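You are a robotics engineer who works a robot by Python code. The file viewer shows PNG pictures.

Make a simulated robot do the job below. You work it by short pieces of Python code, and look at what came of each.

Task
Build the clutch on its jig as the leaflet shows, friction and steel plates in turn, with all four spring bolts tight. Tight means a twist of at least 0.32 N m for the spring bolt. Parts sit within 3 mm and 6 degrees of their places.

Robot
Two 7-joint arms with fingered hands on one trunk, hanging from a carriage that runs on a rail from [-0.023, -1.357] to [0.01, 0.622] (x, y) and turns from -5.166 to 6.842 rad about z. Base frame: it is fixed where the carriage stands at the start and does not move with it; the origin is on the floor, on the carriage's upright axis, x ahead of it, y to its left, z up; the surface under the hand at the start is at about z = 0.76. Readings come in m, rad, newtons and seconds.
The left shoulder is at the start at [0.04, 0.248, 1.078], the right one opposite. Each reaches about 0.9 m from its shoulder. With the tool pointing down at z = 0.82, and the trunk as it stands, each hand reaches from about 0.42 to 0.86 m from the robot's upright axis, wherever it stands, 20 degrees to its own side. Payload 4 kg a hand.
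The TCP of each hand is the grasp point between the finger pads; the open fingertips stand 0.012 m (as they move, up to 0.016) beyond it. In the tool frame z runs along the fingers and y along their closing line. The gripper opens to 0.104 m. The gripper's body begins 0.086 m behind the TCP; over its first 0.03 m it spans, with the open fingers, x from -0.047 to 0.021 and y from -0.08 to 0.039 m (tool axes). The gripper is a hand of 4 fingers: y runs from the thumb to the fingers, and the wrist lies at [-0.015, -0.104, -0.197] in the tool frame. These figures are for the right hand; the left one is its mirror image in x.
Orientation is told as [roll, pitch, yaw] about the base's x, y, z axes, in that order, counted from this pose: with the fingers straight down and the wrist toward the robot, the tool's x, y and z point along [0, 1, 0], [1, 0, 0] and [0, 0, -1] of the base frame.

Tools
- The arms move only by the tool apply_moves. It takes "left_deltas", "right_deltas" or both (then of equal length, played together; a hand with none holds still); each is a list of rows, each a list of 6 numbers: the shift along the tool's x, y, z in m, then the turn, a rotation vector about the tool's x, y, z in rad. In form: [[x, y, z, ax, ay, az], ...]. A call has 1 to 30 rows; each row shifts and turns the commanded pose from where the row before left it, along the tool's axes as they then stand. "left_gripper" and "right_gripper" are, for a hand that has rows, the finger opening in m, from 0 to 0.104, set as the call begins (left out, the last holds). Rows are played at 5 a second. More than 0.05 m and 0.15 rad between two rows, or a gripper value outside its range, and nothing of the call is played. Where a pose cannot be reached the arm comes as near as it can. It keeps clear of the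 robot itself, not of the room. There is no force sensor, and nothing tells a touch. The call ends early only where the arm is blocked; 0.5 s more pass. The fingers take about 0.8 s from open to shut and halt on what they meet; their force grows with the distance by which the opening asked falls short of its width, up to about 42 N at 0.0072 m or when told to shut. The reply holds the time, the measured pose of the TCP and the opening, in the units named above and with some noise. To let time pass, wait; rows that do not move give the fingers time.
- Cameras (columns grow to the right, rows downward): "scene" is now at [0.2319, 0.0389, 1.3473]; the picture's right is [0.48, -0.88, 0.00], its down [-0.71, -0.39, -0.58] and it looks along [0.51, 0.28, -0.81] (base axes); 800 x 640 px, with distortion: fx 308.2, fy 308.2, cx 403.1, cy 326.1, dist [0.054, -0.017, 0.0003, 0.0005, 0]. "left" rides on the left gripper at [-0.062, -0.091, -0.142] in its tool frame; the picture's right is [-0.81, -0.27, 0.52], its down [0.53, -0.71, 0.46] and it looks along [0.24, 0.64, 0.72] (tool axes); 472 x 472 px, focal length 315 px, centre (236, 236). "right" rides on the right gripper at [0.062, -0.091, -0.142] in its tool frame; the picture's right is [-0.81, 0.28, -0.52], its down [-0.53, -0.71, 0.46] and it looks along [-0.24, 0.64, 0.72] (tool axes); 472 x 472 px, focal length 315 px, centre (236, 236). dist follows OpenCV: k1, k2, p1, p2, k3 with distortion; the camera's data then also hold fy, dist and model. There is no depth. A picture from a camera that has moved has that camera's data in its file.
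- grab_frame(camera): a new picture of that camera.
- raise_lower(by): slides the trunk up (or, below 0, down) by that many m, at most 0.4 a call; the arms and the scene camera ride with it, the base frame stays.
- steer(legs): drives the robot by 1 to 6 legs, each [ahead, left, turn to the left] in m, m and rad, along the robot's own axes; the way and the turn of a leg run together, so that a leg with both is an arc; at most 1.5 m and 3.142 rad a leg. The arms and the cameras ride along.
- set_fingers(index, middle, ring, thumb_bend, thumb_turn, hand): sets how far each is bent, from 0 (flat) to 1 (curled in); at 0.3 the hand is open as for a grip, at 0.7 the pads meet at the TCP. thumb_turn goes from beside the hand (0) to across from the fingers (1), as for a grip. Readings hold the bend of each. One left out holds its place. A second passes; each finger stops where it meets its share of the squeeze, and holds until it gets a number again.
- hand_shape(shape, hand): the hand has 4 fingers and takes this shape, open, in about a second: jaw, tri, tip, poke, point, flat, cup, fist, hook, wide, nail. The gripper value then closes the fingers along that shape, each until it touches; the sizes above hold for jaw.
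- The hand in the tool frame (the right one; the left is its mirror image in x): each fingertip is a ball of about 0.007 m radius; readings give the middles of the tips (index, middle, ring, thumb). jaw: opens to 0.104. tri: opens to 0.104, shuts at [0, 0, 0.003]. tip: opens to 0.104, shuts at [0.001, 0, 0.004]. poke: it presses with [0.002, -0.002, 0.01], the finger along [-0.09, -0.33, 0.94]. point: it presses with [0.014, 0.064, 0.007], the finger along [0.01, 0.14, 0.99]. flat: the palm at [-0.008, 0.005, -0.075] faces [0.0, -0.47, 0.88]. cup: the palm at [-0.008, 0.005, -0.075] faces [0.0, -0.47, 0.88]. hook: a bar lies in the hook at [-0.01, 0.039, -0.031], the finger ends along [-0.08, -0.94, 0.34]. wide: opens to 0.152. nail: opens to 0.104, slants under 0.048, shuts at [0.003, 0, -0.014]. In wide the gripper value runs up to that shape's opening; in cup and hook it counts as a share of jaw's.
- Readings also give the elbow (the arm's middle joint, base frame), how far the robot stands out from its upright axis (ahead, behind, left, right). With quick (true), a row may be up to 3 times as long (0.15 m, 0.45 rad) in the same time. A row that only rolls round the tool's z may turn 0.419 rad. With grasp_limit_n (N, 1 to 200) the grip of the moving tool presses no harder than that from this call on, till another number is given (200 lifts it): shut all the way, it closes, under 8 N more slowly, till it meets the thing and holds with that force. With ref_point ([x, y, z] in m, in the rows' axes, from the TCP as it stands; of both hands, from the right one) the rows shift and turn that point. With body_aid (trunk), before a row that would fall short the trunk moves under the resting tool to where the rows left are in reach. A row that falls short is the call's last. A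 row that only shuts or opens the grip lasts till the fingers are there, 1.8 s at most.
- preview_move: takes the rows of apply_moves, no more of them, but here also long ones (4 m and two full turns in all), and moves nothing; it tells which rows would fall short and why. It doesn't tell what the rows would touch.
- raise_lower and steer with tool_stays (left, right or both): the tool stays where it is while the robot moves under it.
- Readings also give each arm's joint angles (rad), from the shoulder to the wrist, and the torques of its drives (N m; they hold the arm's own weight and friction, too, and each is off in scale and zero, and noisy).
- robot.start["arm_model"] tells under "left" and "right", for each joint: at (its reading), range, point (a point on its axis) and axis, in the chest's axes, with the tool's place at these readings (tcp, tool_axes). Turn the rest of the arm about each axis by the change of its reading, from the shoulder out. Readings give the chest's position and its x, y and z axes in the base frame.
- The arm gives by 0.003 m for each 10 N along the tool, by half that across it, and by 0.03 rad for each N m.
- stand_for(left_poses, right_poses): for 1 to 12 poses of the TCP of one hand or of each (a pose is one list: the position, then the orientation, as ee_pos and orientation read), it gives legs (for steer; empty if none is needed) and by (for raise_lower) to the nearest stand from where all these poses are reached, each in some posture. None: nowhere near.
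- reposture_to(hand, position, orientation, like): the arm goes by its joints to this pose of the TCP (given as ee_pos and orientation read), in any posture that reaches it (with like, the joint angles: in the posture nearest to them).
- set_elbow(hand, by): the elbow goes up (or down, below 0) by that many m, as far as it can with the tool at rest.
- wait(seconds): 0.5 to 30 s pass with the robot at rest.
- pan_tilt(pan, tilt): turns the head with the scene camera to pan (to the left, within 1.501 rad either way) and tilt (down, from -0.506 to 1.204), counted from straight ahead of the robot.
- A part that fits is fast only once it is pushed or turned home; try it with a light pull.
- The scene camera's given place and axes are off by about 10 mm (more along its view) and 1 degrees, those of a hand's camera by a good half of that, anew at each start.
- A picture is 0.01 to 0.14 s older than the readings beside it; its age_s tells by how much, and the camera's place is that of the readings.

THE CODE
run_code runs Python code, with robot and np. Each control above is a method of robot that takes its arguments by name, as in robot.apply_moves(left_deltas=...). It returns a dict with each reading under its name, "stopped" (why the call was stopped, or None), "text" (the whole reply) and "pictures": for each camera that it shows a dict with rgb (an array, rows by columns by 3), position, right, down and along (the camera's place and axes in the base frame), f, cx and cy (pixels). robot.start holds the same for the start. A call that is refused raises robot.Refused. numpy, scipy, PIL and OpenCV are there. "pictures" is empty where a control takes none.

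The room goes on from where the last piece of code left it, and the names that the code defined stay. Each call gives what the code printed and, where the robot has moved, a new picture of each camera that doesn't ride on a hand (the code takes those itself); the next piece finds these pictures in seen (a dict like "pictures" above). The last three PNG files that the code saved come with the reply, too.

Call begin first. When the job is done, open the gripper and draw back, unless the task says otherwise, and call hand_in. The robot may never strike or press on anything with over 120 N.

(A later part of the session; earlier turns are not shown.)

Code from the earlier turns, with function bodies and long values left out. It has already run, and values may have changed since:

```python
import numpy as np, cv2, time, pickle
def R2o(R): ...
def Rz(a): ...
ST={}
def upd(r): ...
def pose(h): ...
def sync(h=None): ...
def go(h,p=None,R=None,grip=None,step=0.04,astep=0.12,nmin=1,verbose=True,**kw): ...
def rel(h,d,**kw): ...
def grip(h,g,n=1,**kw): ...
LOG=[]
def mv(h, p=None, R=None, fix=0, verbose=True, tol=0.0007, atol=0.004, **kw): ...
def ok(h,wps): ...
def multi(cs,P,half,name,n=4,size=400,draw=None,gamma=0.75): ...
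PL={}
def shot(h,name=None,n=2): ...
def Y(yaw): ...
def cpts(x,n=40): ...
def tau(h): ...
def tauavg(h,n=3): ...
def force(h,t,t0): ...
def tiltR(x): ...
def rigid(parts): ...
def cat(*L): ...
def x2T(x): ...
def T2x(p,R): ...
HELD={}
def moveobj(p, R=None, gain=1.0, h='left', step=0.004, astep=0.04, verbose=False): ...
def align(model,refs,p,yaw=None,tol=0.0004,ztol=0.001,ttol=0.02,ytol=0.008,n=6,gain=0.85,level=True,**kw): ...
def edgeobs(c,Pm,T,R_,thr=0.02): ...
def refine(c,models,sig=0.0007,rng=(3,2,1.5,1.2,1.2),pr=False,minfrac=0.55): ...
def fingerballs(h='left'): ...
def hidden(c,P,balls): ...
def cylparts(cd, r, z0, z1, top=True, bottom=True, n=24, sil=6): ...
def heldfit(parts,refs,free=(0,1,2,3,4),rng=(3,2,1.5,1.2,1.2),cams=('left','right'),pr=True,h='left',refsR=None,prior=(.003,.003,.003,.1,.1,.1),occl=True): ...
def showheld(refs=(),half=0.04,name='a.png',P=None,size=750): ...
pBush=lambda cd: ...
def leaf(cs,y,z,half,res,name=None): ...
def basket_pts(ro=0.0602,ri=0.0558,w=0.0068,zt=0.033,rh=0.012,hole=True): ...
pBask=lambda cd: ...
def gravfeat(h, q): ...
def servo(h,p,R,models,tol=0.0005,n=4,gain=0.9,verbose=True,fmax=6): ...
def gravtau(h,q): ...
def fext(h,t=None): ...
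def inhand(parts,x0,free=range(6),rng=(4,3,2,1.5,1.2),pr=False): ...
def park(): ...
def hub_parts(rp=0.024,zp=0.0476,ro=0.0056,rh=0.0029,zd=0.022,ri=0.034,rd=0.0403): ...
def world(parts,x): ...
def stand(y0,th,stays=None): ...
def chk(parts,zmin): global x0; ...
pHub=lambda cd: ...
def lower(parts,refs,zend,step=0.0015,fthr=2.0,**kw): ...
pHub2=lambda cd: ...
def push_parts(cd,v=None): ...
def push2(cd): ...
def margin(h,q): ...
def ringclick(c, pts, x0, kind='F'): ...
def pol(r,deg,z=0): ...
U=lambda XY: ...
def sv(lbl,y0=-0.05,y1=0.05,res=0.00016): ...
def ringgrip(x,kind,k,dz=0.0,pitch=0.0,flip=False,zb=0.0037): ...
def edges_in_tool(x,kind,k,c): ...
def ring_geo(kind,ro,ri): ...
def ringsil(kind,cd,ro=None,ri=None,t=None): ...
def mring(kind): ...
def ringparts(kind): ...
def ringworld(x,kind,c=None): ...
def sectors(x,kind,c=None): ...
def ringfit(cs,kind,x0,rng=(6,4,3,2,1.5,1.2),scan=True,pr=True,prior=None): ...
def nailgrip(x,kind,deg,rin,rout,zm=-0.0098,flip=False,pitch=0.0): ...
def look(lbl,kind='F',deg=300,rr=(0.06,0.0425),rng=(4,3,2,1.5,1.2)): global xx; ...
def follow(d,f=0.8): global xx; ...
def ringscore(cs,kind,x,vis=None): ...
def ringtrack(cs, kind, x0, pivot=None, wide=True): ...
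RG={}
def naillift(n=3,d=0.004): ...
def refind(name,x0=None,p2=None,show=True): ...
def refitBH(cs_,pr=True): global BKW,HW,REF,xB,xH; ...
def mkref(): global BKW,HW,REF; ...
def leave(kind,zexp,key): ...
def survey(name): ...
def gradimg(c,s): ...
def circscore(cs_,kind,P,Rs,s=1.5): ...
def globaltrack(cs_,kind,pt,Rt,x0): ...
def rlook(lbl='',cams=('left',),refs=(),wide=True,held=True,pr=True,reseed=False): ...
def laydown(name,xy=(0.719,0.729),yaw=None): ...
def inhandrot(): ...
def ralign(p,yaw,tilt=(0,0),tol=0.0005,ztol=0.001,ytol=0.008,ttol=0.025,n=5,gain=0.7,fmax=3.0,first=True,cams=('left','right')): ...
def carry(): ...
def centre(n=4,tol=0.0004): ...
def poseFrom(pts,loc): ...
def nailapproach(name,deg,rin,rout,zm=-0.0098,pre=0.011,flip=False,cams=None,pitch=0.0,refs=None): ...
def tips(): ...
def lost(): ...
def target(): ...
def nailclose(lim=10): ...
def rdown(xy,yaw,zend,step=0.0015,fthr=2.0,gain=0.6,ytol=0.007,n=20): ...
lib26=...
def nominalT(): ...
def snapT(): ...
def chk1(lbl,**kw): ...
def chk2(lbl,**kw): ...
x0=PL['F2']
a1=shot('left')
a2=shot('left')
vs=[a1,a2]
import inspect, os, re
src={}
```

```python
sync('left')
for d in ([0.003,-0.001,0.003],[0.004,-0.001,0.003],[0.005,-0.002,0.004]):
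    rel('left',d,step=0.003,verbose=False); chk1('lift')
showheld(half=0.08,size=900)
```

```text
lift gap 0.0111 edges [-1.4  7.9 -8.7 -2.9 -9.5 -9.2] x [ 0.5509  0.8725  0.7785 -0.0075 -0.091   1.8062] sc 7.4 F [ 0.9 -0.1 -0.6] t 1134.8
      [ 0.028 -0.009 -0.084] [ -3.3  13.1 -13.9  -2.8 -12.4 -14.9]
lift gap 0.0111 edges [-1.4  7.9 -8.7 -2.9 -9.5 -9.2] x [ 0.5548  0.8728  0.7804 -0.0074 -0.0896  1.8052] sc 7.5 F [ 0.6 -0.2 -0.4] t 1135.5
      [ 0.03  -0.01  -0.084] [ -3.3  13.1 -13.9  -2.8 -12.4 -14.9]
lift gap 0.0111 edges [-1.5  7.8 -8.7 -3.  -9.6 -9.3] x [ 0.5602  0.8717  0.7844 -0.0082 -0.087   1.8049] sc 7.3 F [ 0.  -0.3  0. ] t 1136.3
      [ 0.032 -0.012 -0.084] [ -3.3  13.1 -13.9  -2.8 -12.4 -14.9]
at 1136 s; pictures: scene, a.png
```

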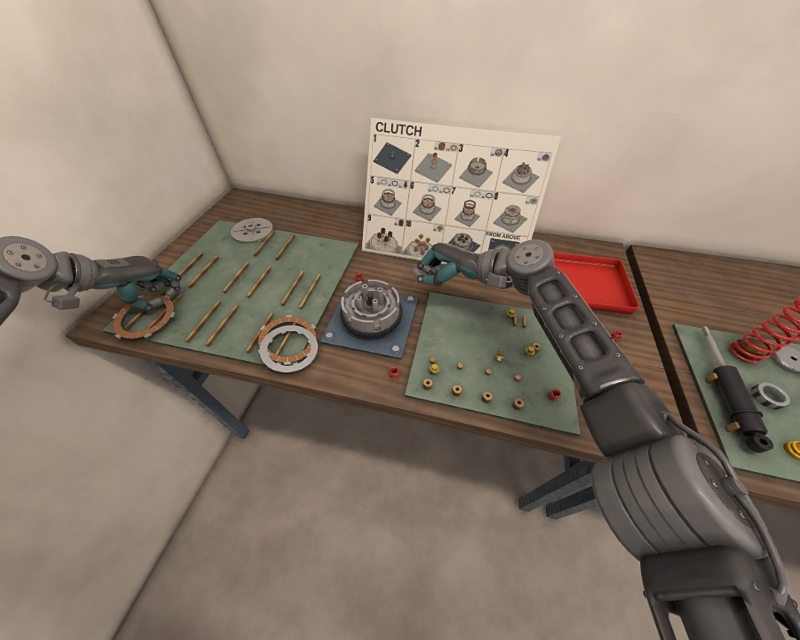

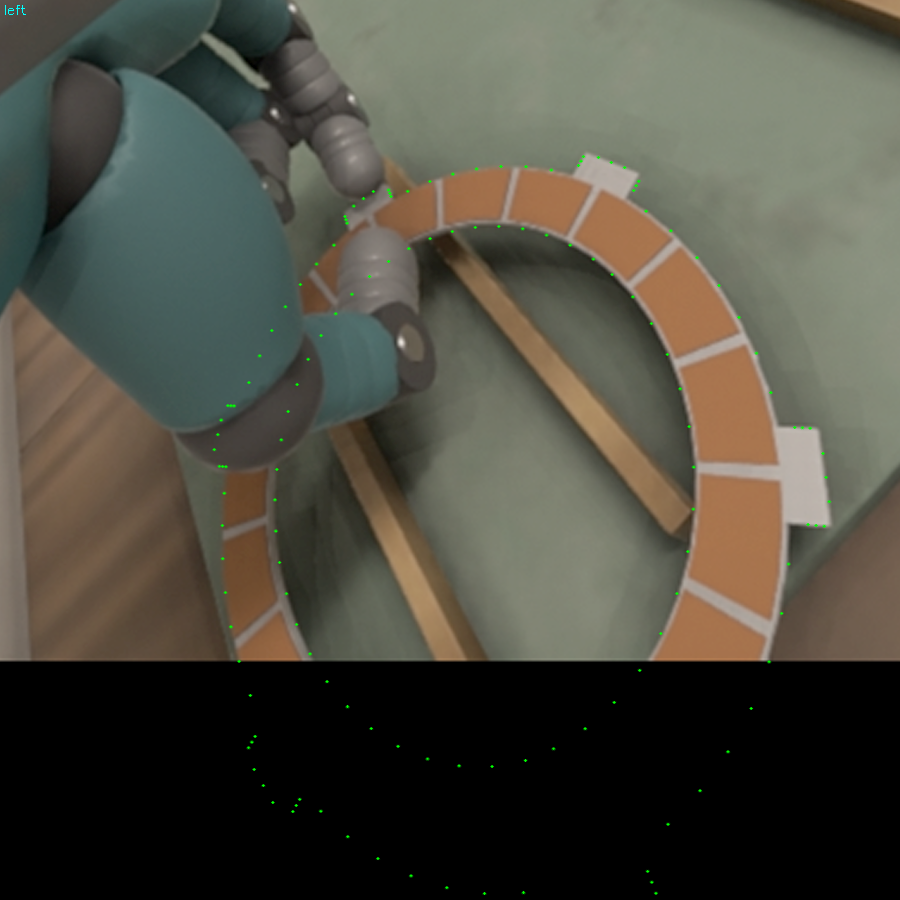

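```python
rel('left',[0.006,-0.003,0.012],step=0.005,verbose=False); chk1('up')
moveobj([0.60,0.85,0.802],Rz(1.85),step=0.008,astep=0.03); chk1('c1')
moveobj([0.66,0.79,0.800],Rz(1.97),step=0.010,astep=0.03); chk1('c2')
moveobj([0.719,0.729,0.798],Rz(2.094),step=0.010,astep=0.03); chk1('c3')
showheld(half=0.09,size=900)
```

```text
up gap 0.0111 edges [-1.5  7.7 -8.5 -3.  -9.8 -9.2] x [ 0.5664  0.8673  0.7969 -0.0078 -0.083   1.8072] sc 6.3 F [ 0.2 -0.1 -0.1] t 1137.2
      [ 0.036 -0.012 -0.086] [ -3.3  13.1 -13.9  -2.8 -12.4 -14.9]
c1 gap 0.0111 edges [-1.4  7.7 -8.7 -3.  -9.7 -9.4] x [ 0.5986  0.8492  0.8025 -0.0025  0.0038  1.8545] sc 6.7 F [ 0.1 -0.5 -0.6] t 1138.7
      [ 0.038 -0.013 -0.089] [ -3.3  13.1 -13.9  -2.8 -12.4 -14.9]
c2 gap 0.0111 edges [-1.7  7.7 -8.2 -2.6 -9.8 -9.2] x [0.661  0.7929 0.8014 0.0151 0.0183 1.9337] sc 6.7 F [ 0.5 -0.3 -0.6] t 1141.0
      [ 0.059 -0.003 -0.054] [ -4.1  12.9 -13.8  -2.8 -12.4 -14.9]
c3 gap 0.0111 edges [-1.7  7.8 -7.9 -2.6 -9.6 -9. ] x [0.7205 0.729  0.7971 0.0002 0.0124 2.0922] sc 7.1 F [-0.4 -0.4 -0.2] t 1143.3
      [ 0.067 -0.006 -0.052] [ -4.1  12.9 -13.8  -2.  -12.5 -15.5]
at 1143 s; pictures: scene, a.png
```

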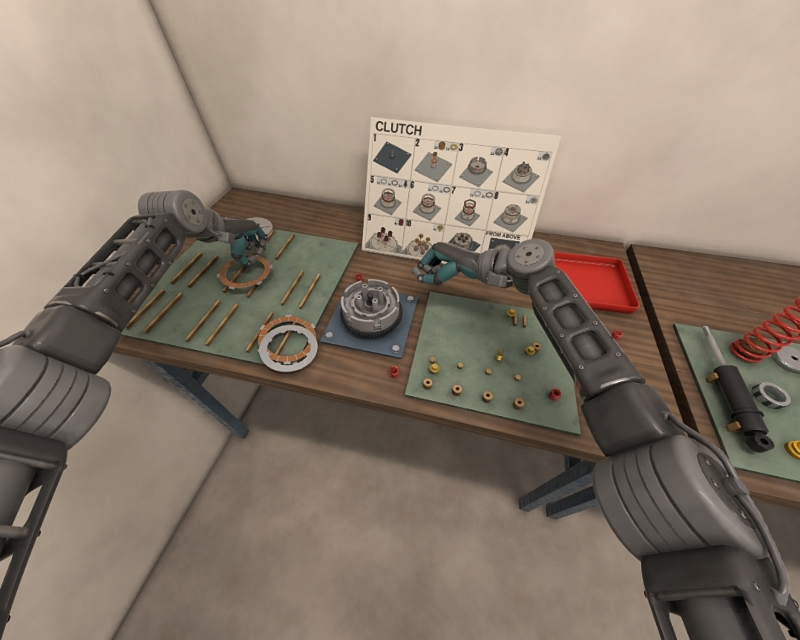

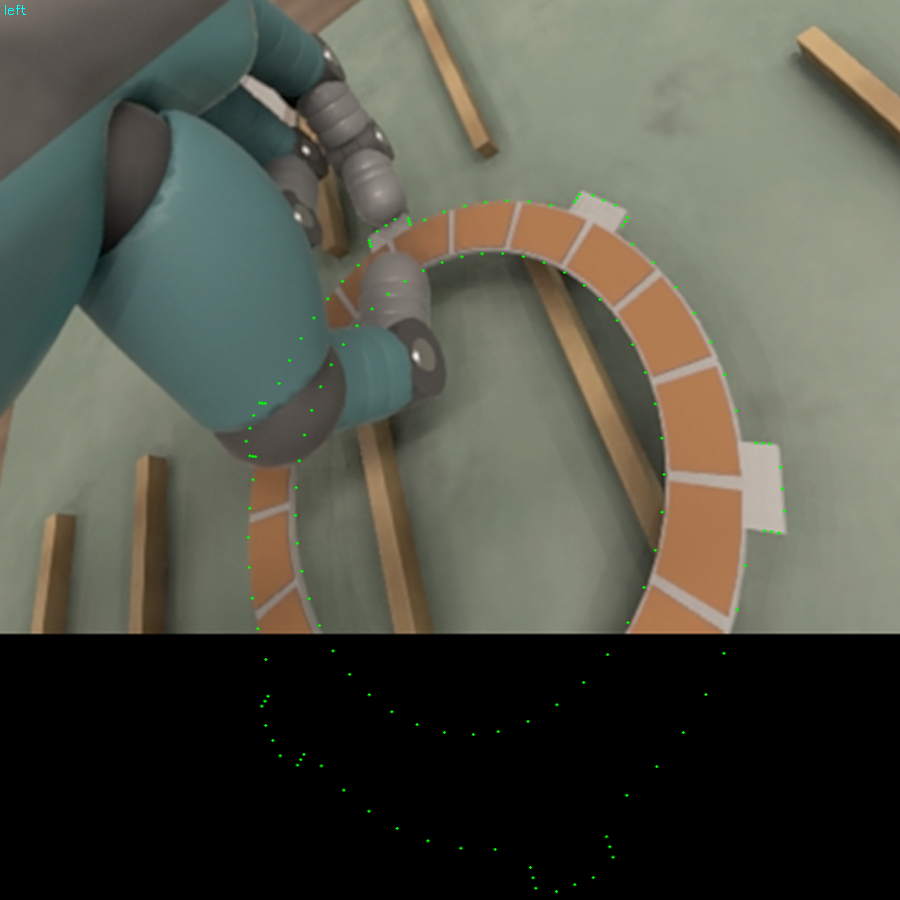

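```python
xy=(0.719,0.731); yaw=2.094
for z in (0.789,0.783,0.7795):
    moveobj([*xy,z],Rz(yaw),step=0.005); x=chk1('dn')
    if fext('left')[2]>2.5: break
RG['shut']=False; x=x.copy(); x[2:5]=[0.7778,0,0]
grip('left',0.020,n=2,verbose=False,grasp_limit_n=5); grip('left',0.029,n=2,verbose=False)
sync('left'); rel('left',[0,0,0.012],step=0.004,verbose=False); rel('left',[0,0,0.05],step=0.015,verbose=False)
PL['F2']=x; vs=survey('F2')
multi([('a',vs[0]),('b',vs[1])],PL['F2'][:3],0.09,'a.png',n=2,size=800,draw=[ringworld(PL['F2'],'F',vs[0])[0]])
```

```text
dn gap 0.011 edges [-1.7  7.6 -8.2 -2.9 -9.9 -9.1] x [ 0.7177  0.7304  0.7901 -0.0048 -0.0075  2.1075] sc 7.3 F [ 0.5 -0.1  0.3] t 1144.1
      [ 0.056 -0.012 -0.069] [ -3.9  11.6 -13.8  -3.2 -13.  -14.9]
dn gap 0.011 edges [-1.7  7.6 -8.2 -2.9 -9.9 -9.2] x [ 0.7183  0.7311  0.7803 -0.0037 -0.0081  2.0999] sc 7.4 F [ 0.1 -0.3 -0.4] t 1144.7
      [ 0.055 -0.011 -0.069] [ -3.9  11.6 -13.8  -3.2 -13.  -14.9]
dn gap 0.011 edges [-1.7  7.7 -8.  -2.9 -9.7 -9. ] x [0.7207 0.732  0.7797 0.0027 0.0026 2.091 ] sc 7.4 F [ 0.3 -0.3 -0.8] t 1145.3
      [ 0.056 -0.011 -0.068] [ -3.9  11.6 -13.8  -3.2 -13.  -14.9]
fit [ 0.7203  0.731   0.7789 -0.0057  0.0056  2.1118] n 283 med 0.35
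at 1153 s; pictures: scene, a.png
```

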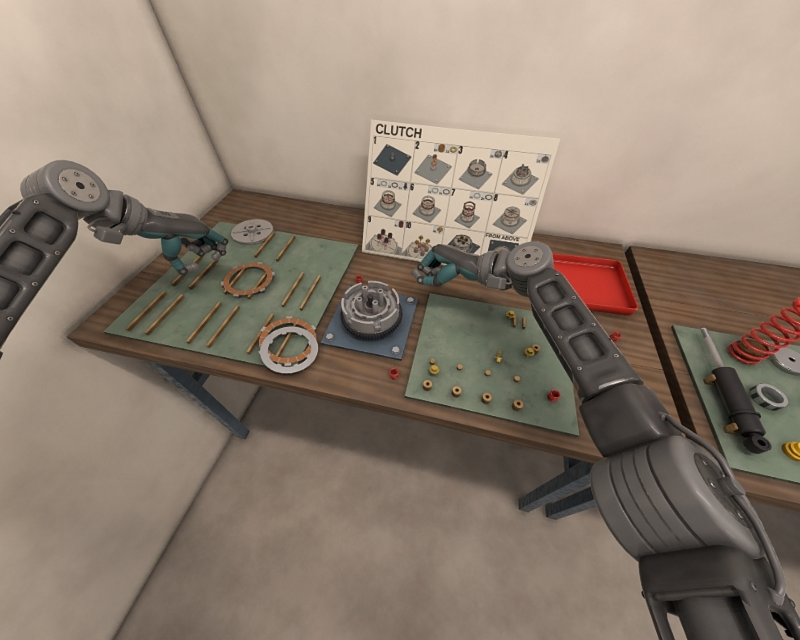

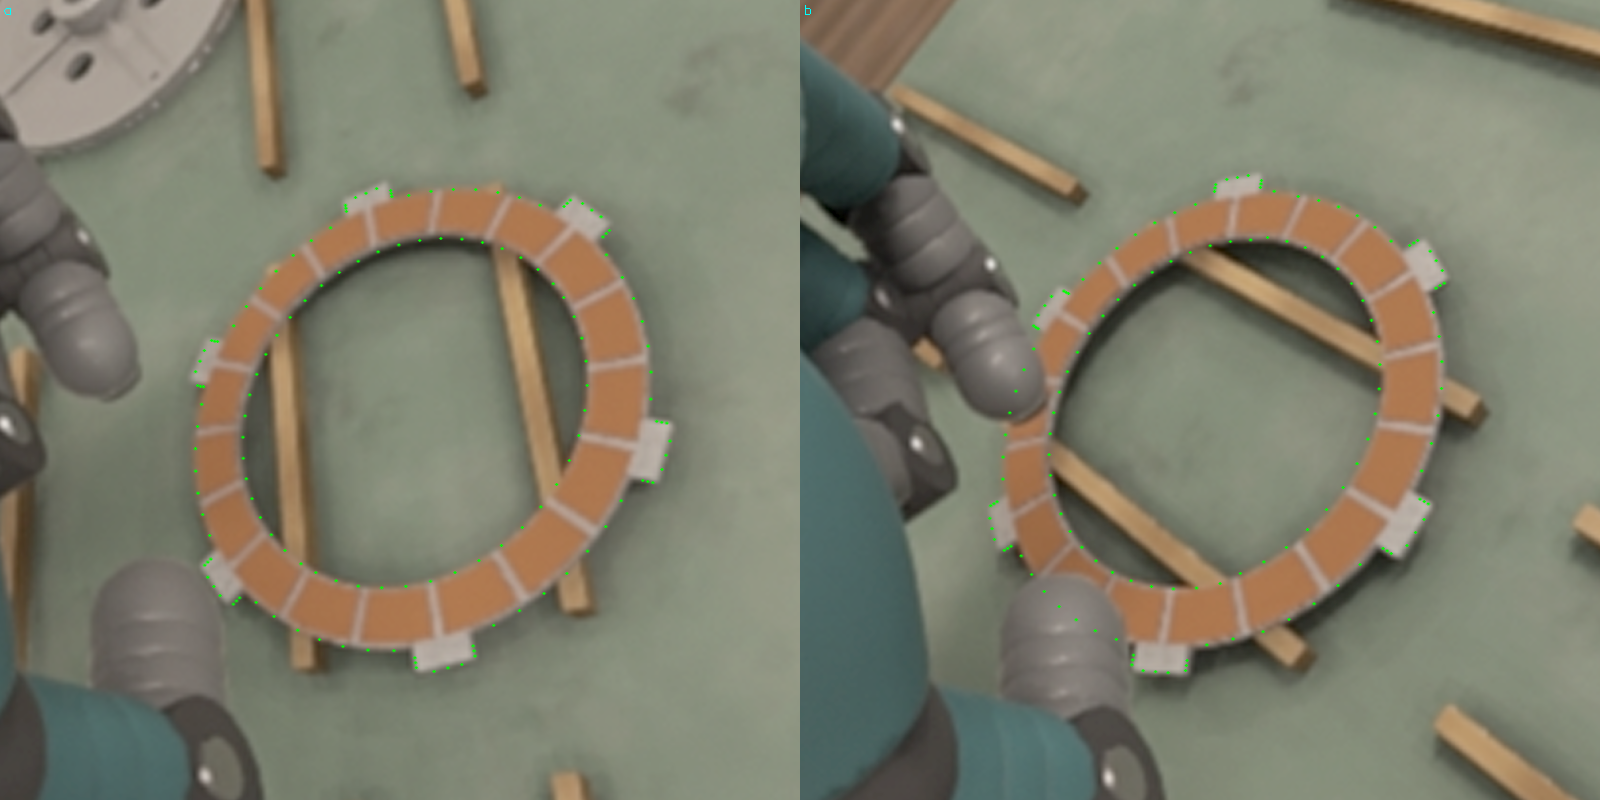

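```python
RG['flip']=False
nailapproach('F2',60,0.0425,0.060,cams=vs,zm=-0.0102)
showheld(half=0.07,size=900)
```

```text
fit [ 0.7195  0.7314  0.7792 -0.0084  0.0047  2.1114] n 527 med 0.46
[0.6687 0.7326 0.7684] [-0.0084  0.0048  0.017 ]
servo err [0.3 0.4 0.4]
open gap 0.0286 edges [-2.7 -9.5 -9.7 -2.7  8.  -9.7] x [ 0.7194  0.7322  0.779  -0.0043  0.0034  2.1168] sc 8.1 F [-0.5  0.1  0.6] t 1158.7
at 1159 s; pictures: scene, a.png
```

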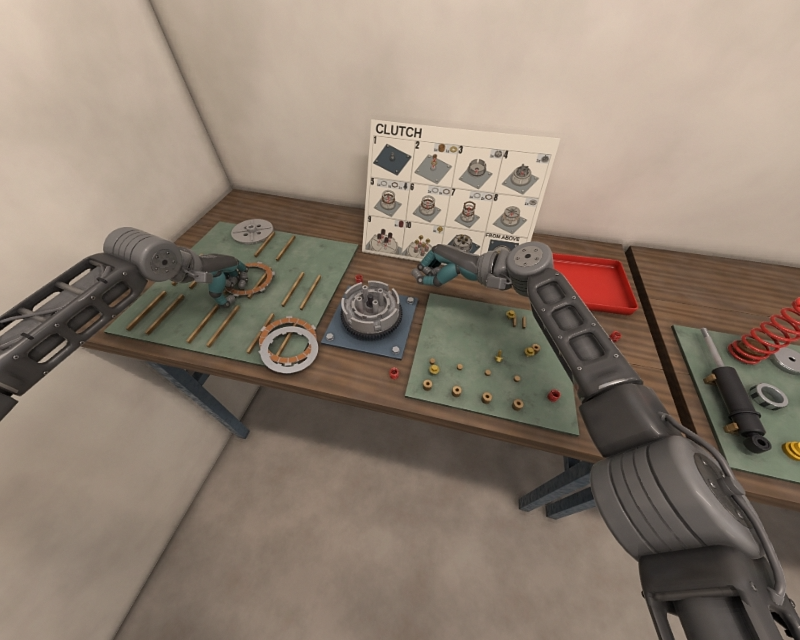

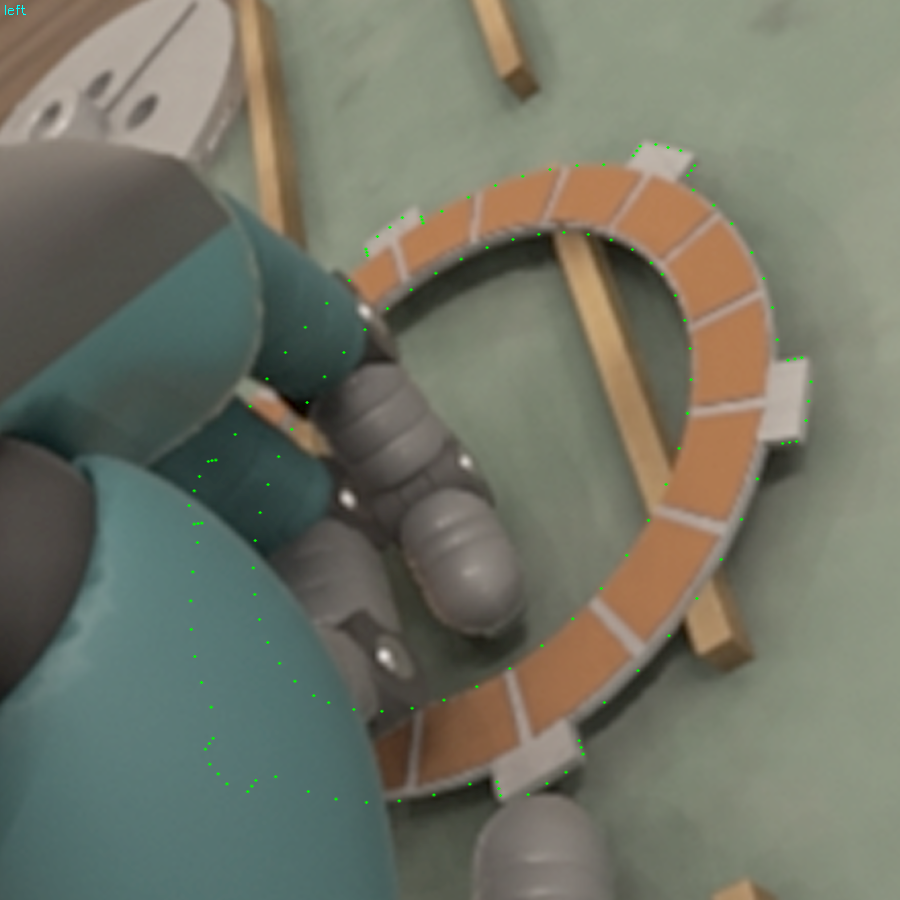

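```python
x=nailclose(9); sync('left')
for d in (0.004,0.011):
    rel('left',[0,0,d],step=0.004,verbose=False); chk1('lift')
upd(robot.wait(seconds=2)); chk1('wait')
showheld(half=0.07,size=900)
```

```text
0.0200 gap 0.0194 edges [-2.7 -9.1 -9.3 -2.6  8.4 -9.4] x [ 0.7197  0.7323  0.7787 -0.0035  0.0012  2.1176] sc 7.6 F [ 0.3  0.1 -0. ] t 1160.2
     tips [ -3.5  17.  -14.1  -1.6 -18.  -14.8]
0.0150 gap 0.0139 edges [-2.9 -8.7 -9.5 -2.7  8.8 -9.6] x [0.7201 0.7322 0.779  0.002  0.0004 2.1208] sc 7.5 F [ 0.4  0.  -0.1] t 1161.2
     tips [ -3.3  13.7 -13.3  -3.2 -14.9 -15.8]
0.0110 gap 0.0124 edges [-2.5 -7.6 -8.2 -2.3  9.9 -8.4] x [ 0.7212  0.7328  0.7783 -0.0101 -0.0041  2.123 ] sc 7.5 F [ 0.5 -0.1  0.1] t 1162.1
     tips [ -3.2  13.8 -14.1  -2.2 -13.  -15.5]
0.0070 gap 0.0124 edges [-3.  -7.5 -8.2 -2.4 10.  -8.7] x [ 0.7211  0.7338  0.7792 -0.0055 -0.0224  2.1456] sc 7.8 F [-0.2  0.1  0.7] t 1162.8
     tips [ -3.2  13.8 -14.1  -3.6 -12.8 -14.6]
0.0000 gap 0.0113 edges [-2.8 -7.7 -7.5 -2.3  9.8 -8.5] x [ 0.7211  0.7337  0.7803 -0.0029 -0.0476  2.1424] sc 7.9 F [0.  0.1 1.2] t 1163.4
     tips [ -3.2  13.8 -14.1  -1.9 -12.4 -15.2]
lift gap 0.0111 edges [-3.  -7.9 -8.1 -2.2  9.6 -8.4] x [ 0.7207  0.734   0.7799  0.0089 -0.0104  2.1549] sc 7.6 F [ 1.   0.2 -1.1] t 1164.1
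      [-0.018  0.017 -0.041] [ -3.1  13.2 -13.5  -3.1 -12.7 -15. ]
lift gap 0.0111 edges [-3.  -7.3 -7.4 -2.2 10.2 -7.8] x [ 0.7215  0.7343  0.7913  0.0155 -0.0114  2.1555] sc 6.9 F [ 0.8  0.  -0.7] t 1165.2
      [-0.019  0.024 -0.043] [ -3.1  13.2 -13.5  -3.1 -12.7 -15. ]
wait* gap 0.0115 edges [-2.8 -7.5 -6.2 -2.7 10.  -7.9] x [ 0.721   0.7321  0.7945 -0.005  -0.088   2.1148] sc 7.5 F [ 0.1 -0.  -0.4] t 1167.2
      [-0.095  0.002 -0.002] [ -4.2  13.5 -13.8  -3.1 -12.7 -15. ]
at 1167 s; pictures: scene, a.png
```

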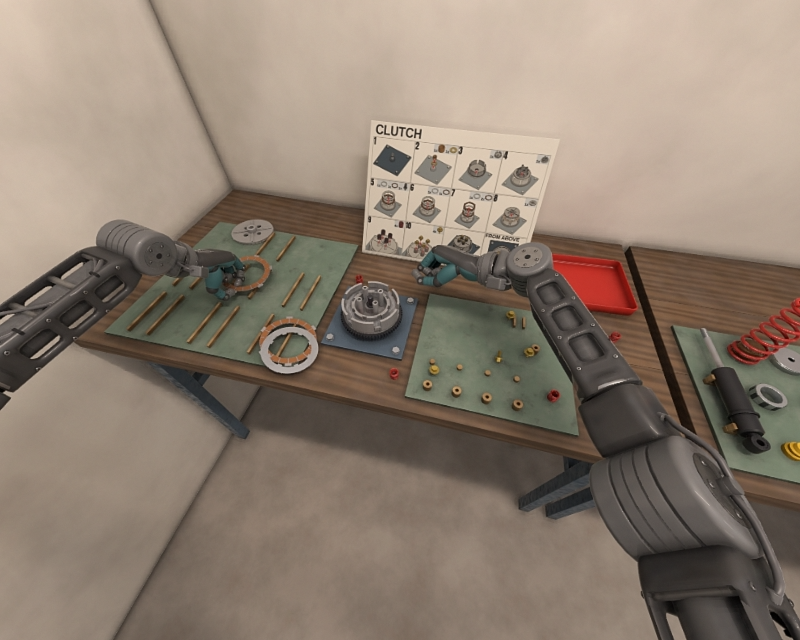

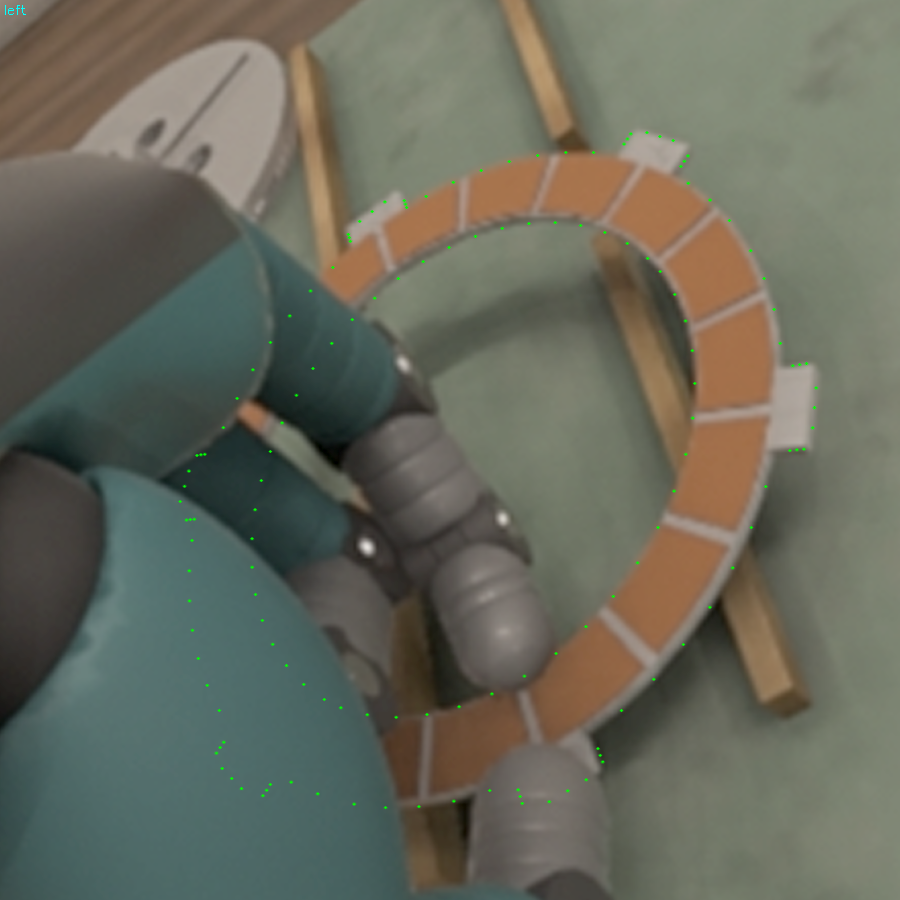

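```python
for i in range(3):
    upd(robot.wait(seconds=2)); chk1('wait')
showheld(half=0.07,size=900)
```

```text
wait gap 0.0099 edges [-2.  -8.1 -5.9 -3.5  9.  -9.3] x [ 0.7193  0.7276  0.8003  0.1273 -0.2001  2.0407] sc 7.8 F [ 0.   0.1 -0. ] t 1169.2
      [-0.205  0.14   0.072] [ -4.   11.9 -13.5  -2.1 -12.7 -13.3]
wait gap 0.0098 edges [-2.3 -7.7 -6.5 -2.8  9.7 -8.3] x [ 0.7207  0.7306  0.795   0.1461 -0.0944  2.0906] sc 7.8 F [ 0.  -0.1 -0.2] t 1171.2
      [-0.103  0.155  0.022] [ -3.   12.6 -13.3  -2.3 -12.7 -14.6]
wait gap 0.0099 edges [-2.6 -7.9 -7.2 -3.   9.5 -8.5] x [ 0.7206  0.7307  0.7943  0.1495 -0.0704  2.0962] sc 7.6 F [-0.3 -0.  -0.1] t 1173.2
      [-0.079  0.158  0.016] [ -3.   12.6 -13.3  -2.3 -12.7 -14.6]
at 1173 s; pictures: scene, a.png
```

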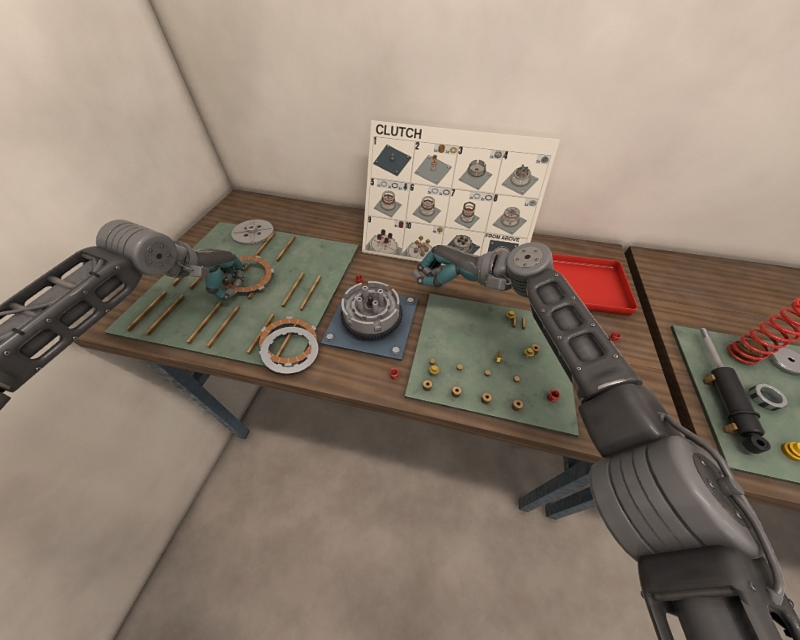

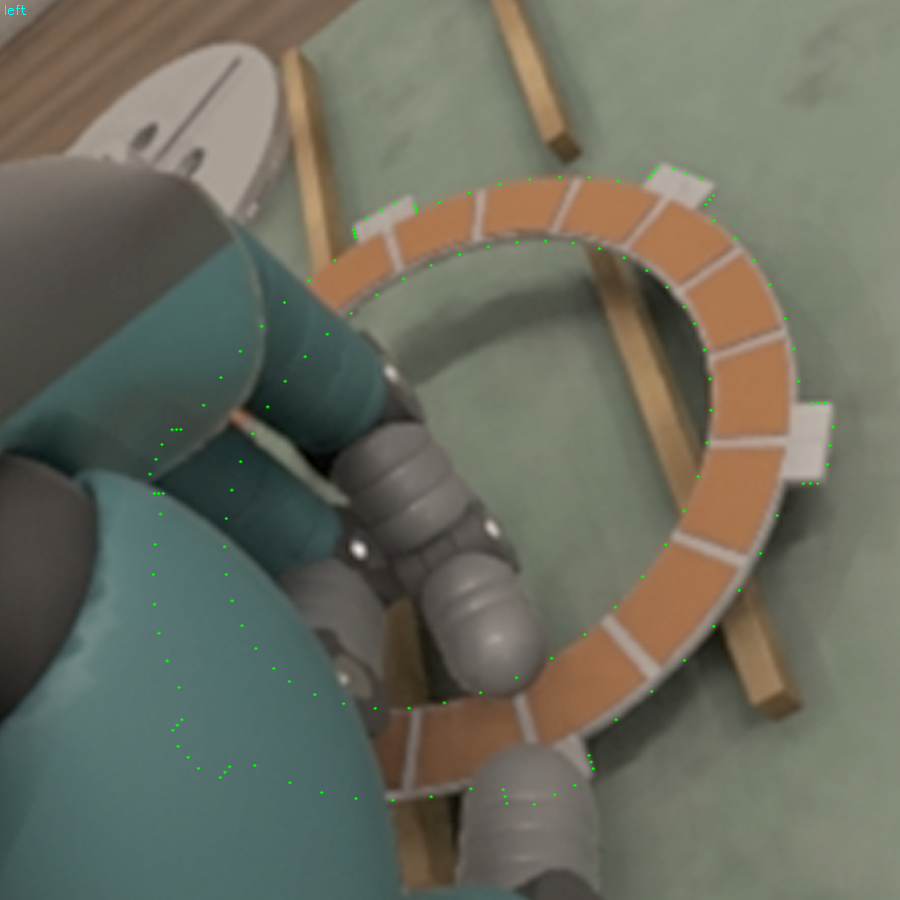

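```python
grip('left',0.0,n=3,verbose=False,grasp_limit_n=7); chk1('7N')
for i in range(3):
    upd(robot.wait(seconds=2)); chk1('wait')
showheld(half=0.07,size=900)
```

```text
7N gap 0.0103 edges [-2.9 -8.  -7.  -3.   9.3 -9.1] x [ 0.7202  0.7316  0.7967  0.1525 -0.1098  2.1199] sc 7.5 F [ 0.  -0.1 -0.1] t 1173.8
      [-0.121  0.159 -0.007] [ -2.8  11.8 -14.5  -3.7 -12.8 -15.7]
wait gap 0.0104 edges [-2.9 -7.9 -7.  -3.3  9.5 -8.9] x [ 0.7205  0.7304  0.796   0.1366 -0.1013  2.0969] sc 7.8 F [ 0.1 -0.  -0.3] t 1175.8
      [-0.11   0.145  0.016] [ -4.   11.8 -13.9  -3.7 -12.8 -15.7]
wait gap 0.0104 edges [-2.9 -7.8 -6.9 -3.3  9.6 -8.8] x [ 0.7205  0.7304  0.7959  0.136  -0.1014  2.0963] sc 7.9 F [ 0.1  0.  -0.3] t 1177.8
      [-0.11   0.144  0.016] [ -4.   11.8 -13.9  -3.7 -12.8 -15.7]
wait gap 0.0104 edges [-2.9 -7.8 -6.9 -3.3  9.6 -8.8] x [ 0.7205  0.7304  0.7958  0.1351 -0.1001  2.097 ] sc 7.8 F [ 0.3 -0.1 -0.6] t 1179.8
      [-0.109  0.143  0.016] [ -4.   11.8 -13.9  -3.7 -12.8 -15.7]
at 1180 s; pictures: scene, a.png
```

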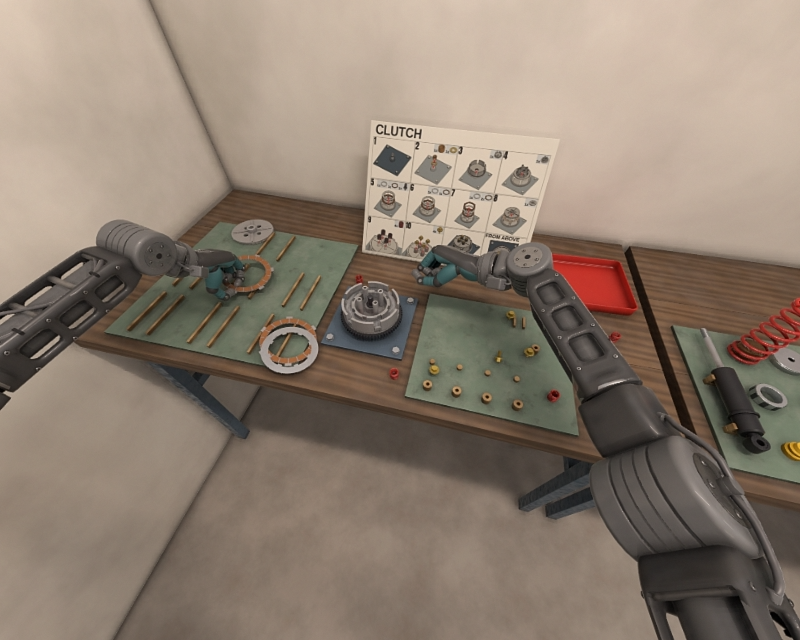

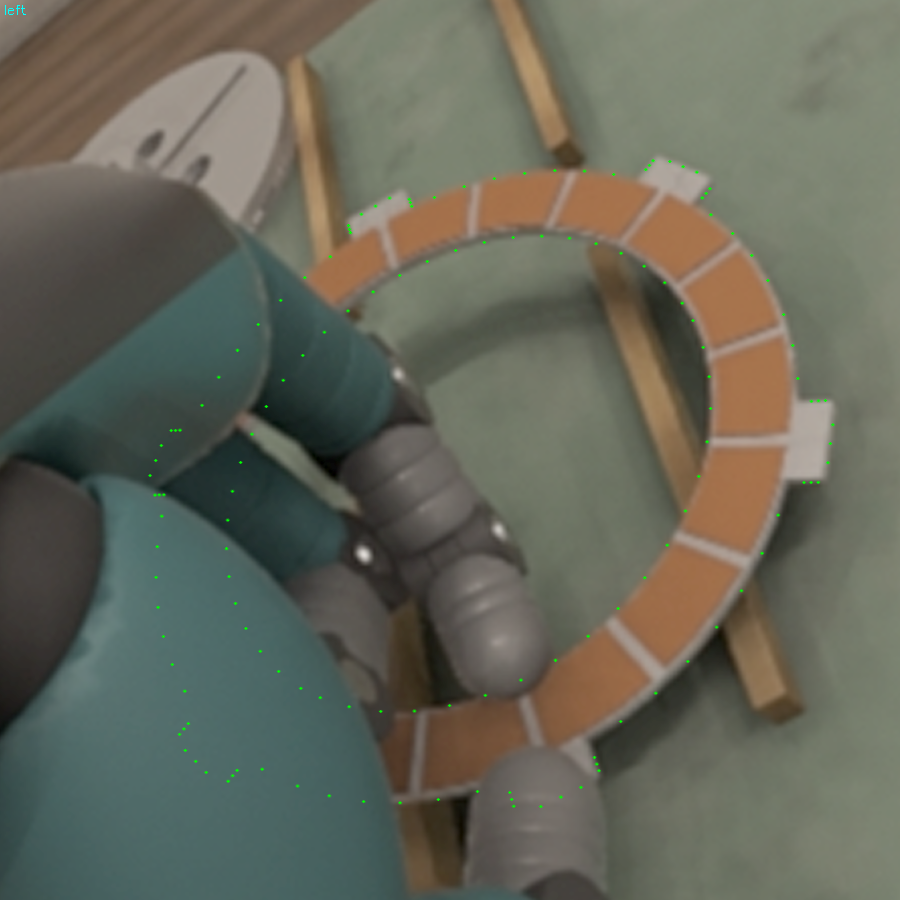

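```python
RG['side']='B'; xy,yaw=target(); print(xy,yaw)
rel('left',[0,0,0.012],step=0.005,verbose=False); chk1('up')
for yw,p in ((2.05,[0.72,0.728,0.812]),(1.5,[0.715,0.71,0.815]),(1.0,[0.71,0.69,0.82]),(yaw,[0.70,0.66,0.825])):
    moveobj(p,Rz(yw),step=0.008,astep=0.05); chk1('turn')
print(pose('left')[0],R2o(pose('left')[1]))
showheld(half=0.08,size=900)
```

```text
[0.6726 0.4117] 0.4934957572329024
up gap 0.0104 edges [-2.8 -7.6 -6.8 -3.3  9.8 -8.6] x [ 0.7217  0.7302  0.8076  0.1372 -0.1019  2.0962] sc 7.2 F [ 0.7 -0.2 -0.8] t 1180.9
      [-0.109  0.145  0.017] [ -4.   11.8 -13.9  -3.7 -12.8 -15.7]
turn gap 0.0104 edges [-3.1 -8.1 -7.4 -3.5  9.3 -9.2] x [0.7187 0.7267 0.8116 0.0093 0.0082 2.0446] sc 7.2 F [ 0.3 -0.6 -0.6] t 1182.1
      [-0.103  0.149  0.017] [ -4.   11.8 -13.9  -3.7 -12.8 -15.7]
turn gap 0.0104 edges [-2.3 -6.1 -4.1 -2.9 11.3 -6.2] x [ 0.7181  0.7093  0.813  -0.0252 -0.0027  1.5004] sc 7.1 F [ 0.4 -0.3 -0.4] t 1184.8
      [-0.119  0.129  0.023] [ -4.   11.8 -13.9  -3.7 -12.8 -15.7]
left p [0.6681 0.7372 0.8106] o [-0.138  0.111 -0.761] gap 0.0107 err mm [-18.6  -2.1  -3.5] mrad [-13.   2. 319.] t 1187.5
Traceback (most recent call last):
  File "code189", line 4, in <module>
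    moveobj(p,Rz(yw),step=0.008,astep=0.05); chk1('turn')
    ~~~~~~~^^^^^^^^^^^^^^^^^^^^^^^^^^^^^^^^
RuntimeError: far off
at 1187 s; pictures: scene
```

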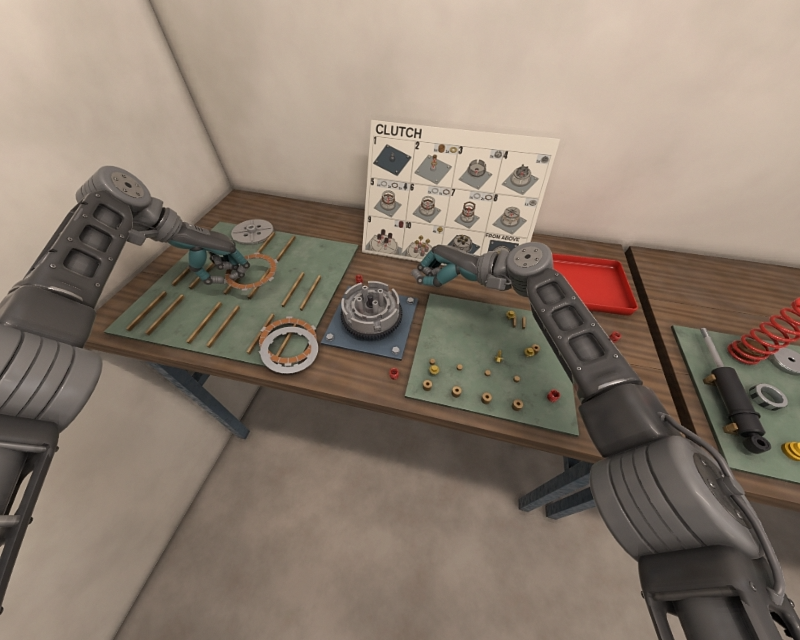

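```python
print(LOG[-1].get('stopped'), {k:v for k,v in LOG[-1].items() if 'short' in k or 'row' in k})
print(ST['text'][:900] if 'text' in ST else '')
chk1('now'); print(ST['left_joint angles'], fext('left'))
print([j['range'] for j in robot.start['arm_model']['left']['joints']] if 'joints' in robot.start['arm_model']['left'] else robot.start['arm_model']['left'])
def toolfor(p,R):
    ph,Rh=HELD['T']; Rt=R@Rh.T; return np.array(p)-Rt@ph,Rt
for path in ([([0.70,0.62,0.83],1.3),([0.69,0.55,0.87],1.0),([0.68,0.48,0.87],0.49),([0.6726,0.4117,0.87],0.49)],):
    print(ok('left',[toolfor(p,Rz(y)) for p,y in path]))
```

```text
None {}

now gap 0.0107 edges [-3.1 -5.8 -3.9 -3.8 11.4 -7. ] x [ 0.7055  0.6977  0.8204 -0.0387 -0.0612  1.3187] sc 6.9 F [-0.2 -0.1 -1. ] t 1187.5
      [-0.181  0.153  0.027] [ -4.   11.8 -13.9  -3.7 -12.8 -15.7]
Traceback (most recent call last):
  File "code190", line 3, in <module>
    chk1('now'); print(ST['left_joint angles'], fext('left'))
    ~~~~^^^^^^^
RuntimeError: plate lost
at 1187 s; pictures: none, as the robot has not moved
```

```python
showheld(half=0.08,size=900)
print(ST['left_joint angles'], fext('left'))
print(robot.start['arm_model']['left'].keys() if isinstance(robot.start['arm_model']['left'],dict) else '')
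am=robot.start['arm_model']['left']; print([j['range'] for j in am['joints']] if 'joints' in am else am)
def toolfor(p,R):
    ph,Rh=HELD['T']; Rt=R@Rh.T; return np.array(p)-Rt@ph,Rt
for path in ([([0.70,0.62,0.83],1.3),([0.69,0.55,0.87],1.0),([0.68,0.48,0.87],0.49),([0.6726,0.4117,0.87],0.49),([0.6726,0.4117,0.83],0.49)],):
    print(ok('left',[toolfor(p,Rz(y)) for p,y in path]))
```

```text
[1.471, 0.611, -0.995, 0.26, 1.587, -1.506, -1.105] [-0.2406 -0.0914 -0.9761]
dict_keys(['at', 'range', 'point', 'axis', 'slides', 'tcp', 'tool_axes'])
{'at': [-0.36442, 1.23534, 1.12312, 2.06001, 1.45543, -1.72945, 0.18448], 'range': [[-1.15192, 2.96706], [-0.40143, 2.56563], [-2.56563, 2.56563], [0.03491, 2.51327], [-2.86234, 2.86234], [-2.00713, 2.00713], [-3.00197, 3.00197]], 'point': [[0.04, 0.1765, 0.0], [0.04, 0.2483, 0.0], [0.0286, 0.3402, -0.0299], [0.0237, 0.5638, -0.08], [0.1072, 0.5733, 0.0008], [0.2698, 0.5298, 0.1706], [0.3029, 0.5298, 0.1267]], 'axis': [[0.0, -1.0, 0.0], [0.9343, 0.0, -0.3564], [0.1173, -0.9443, 0.3075], [0.6966, -0.1425, -0.7032], [-0.6799, 0.1819, -0.7104], [-0.1474, -0.9829, -0.1106], [-0.6019, 0.0005, 0.7986]], 'slides': [False, False, False, False, False, False, False], 'tcp': [0.3742, 0.5147, -0.0267], 'tool_axes': [[0.0009, 1.0, 0.0001], [1.0, -0.0009, 0.0001], [0.0001, 0.0001, -1.0]]}
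left hand would fall short: row 3, 4, 5 (row 3: the arm is stretched; short by 0.032 m and 0.244 rad; no clear posture reaches the last pose from here; it does with the tool turned by [0.0, -0.262, -0.052] rad about the base axes; with body_aid the robot looks for a place from which the rows are in reach)
False
at 1187 s; pictures: scene, a.png
```

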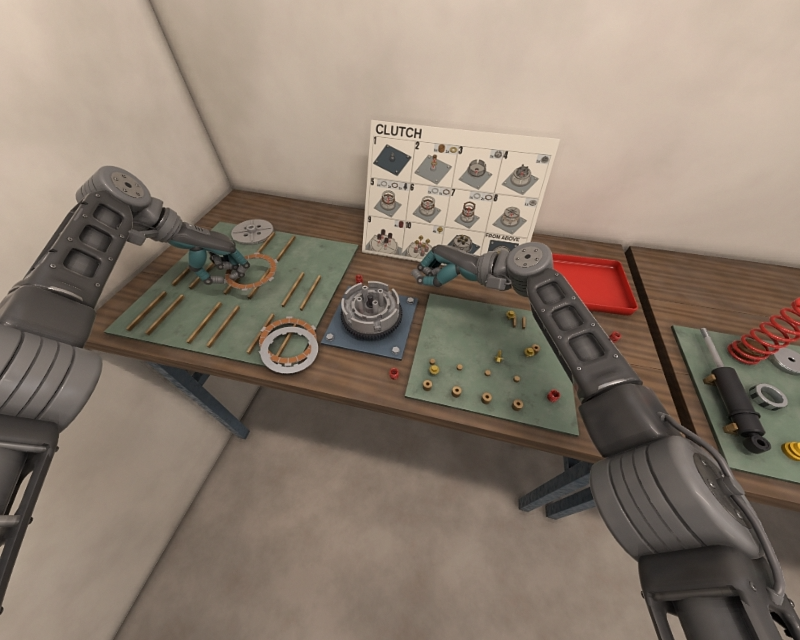

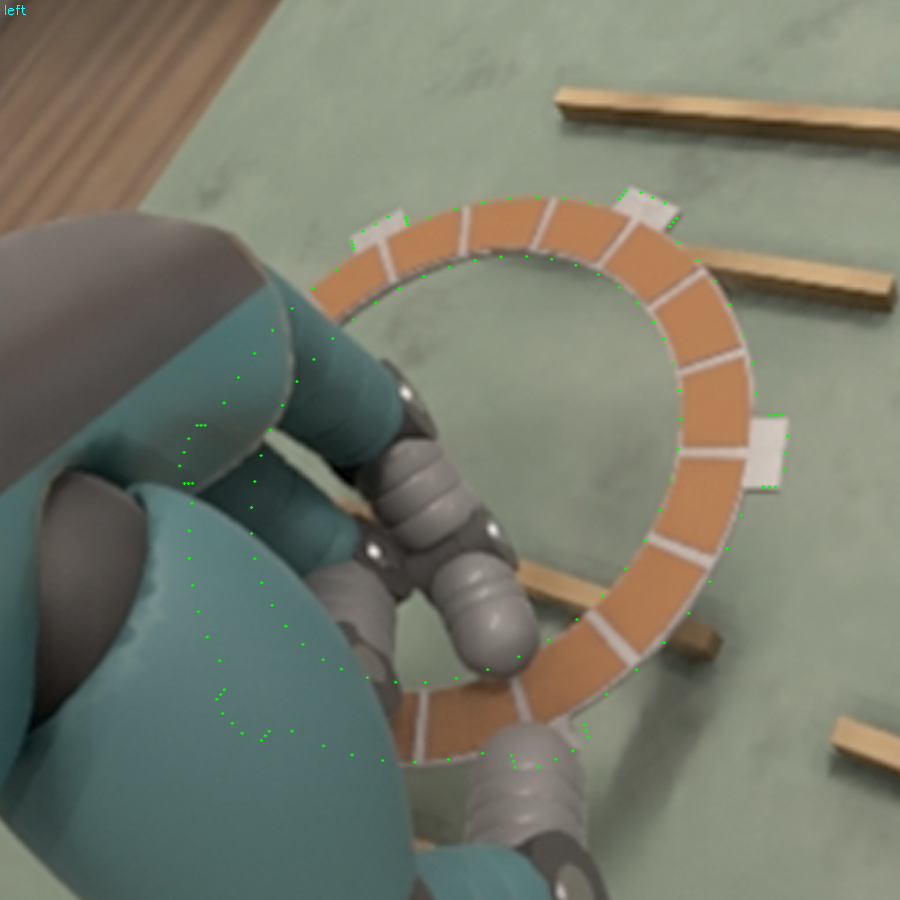

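```python
snapT(); p_,R_=HELD['T']; pt,Rt=HELD['cs'][0]['tool']; HELD['x']=T2x(pt+Rt@p_,Rt@R_)
sync('left')
pt,Rt=toolfor([0.719,0.731,0.800],Rz(1.6)); print(ok('left',[(pt,Rt)]))
go('left',pt,Rt,step=0.006,astep=0.04)
def chk0(lbl,**kw):
    snapT(); x=rlook(lbl,**kw); print('     ',inhandrot(),tips()); return x
chk0('back')
for l in (5.5,4.5):
    grip('left',0.0,n=3,verbose=False,grasp_limit_n=l); upd(robot.wait(seconds=1)); chk0('%.1f'%l)
showheld(half=0.08,size=900)
```

```text
True
left p [0.6751 0.7571 0.7909] o [-0.153  0.178 -0.478] gap 0.0107 err mm [ 1.8 -0.3 -0.3] mrad [-2. -3.  4.] t 1189.6
back gap 0.0107 edges [-2.7 -8.  -6.5 -3.6  9.2 -9.5] x [ 0.7207  0.7303  0.8002 -0.0002  0.0048  1.5916] sc 7.9 F [-0.5 -0.2 -0.6] t 1189.6
      [-0.172  0.153  0.037] [ -4.   11.8 -13.9  -3.7 -12.8 -15.7]
5.5 gap 0.0108 edges [-2.9 -7.1 -6.6 -2.9 10.3 -7.9] x [0.7221 0.7321 0.7939 0.0544 0.0915 1.6269] sc 7.4 F [-0.4 -0.  -0.2] t 1191.2
      [-0.073  0.159 -0.006] [ -4.1  13.6 -13.7  -3.7 -12.8 -15.7]
4.5 gap 0.0107 edges [-2.6 -7.5 -6.7 -3.   9.9 -8.3] x [0.7213 0.7312 0.7955 0.0404 0.0697 1.605 ] sc 7.5 F [-0.2  0.2 -0.2] t 1192.9
      [-0.097  0.158  0.018] [ -2.5  11.5 -13.8  -3.7 -12.8 -15.7]
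at 1193 s; pictures: scene, a.png
```

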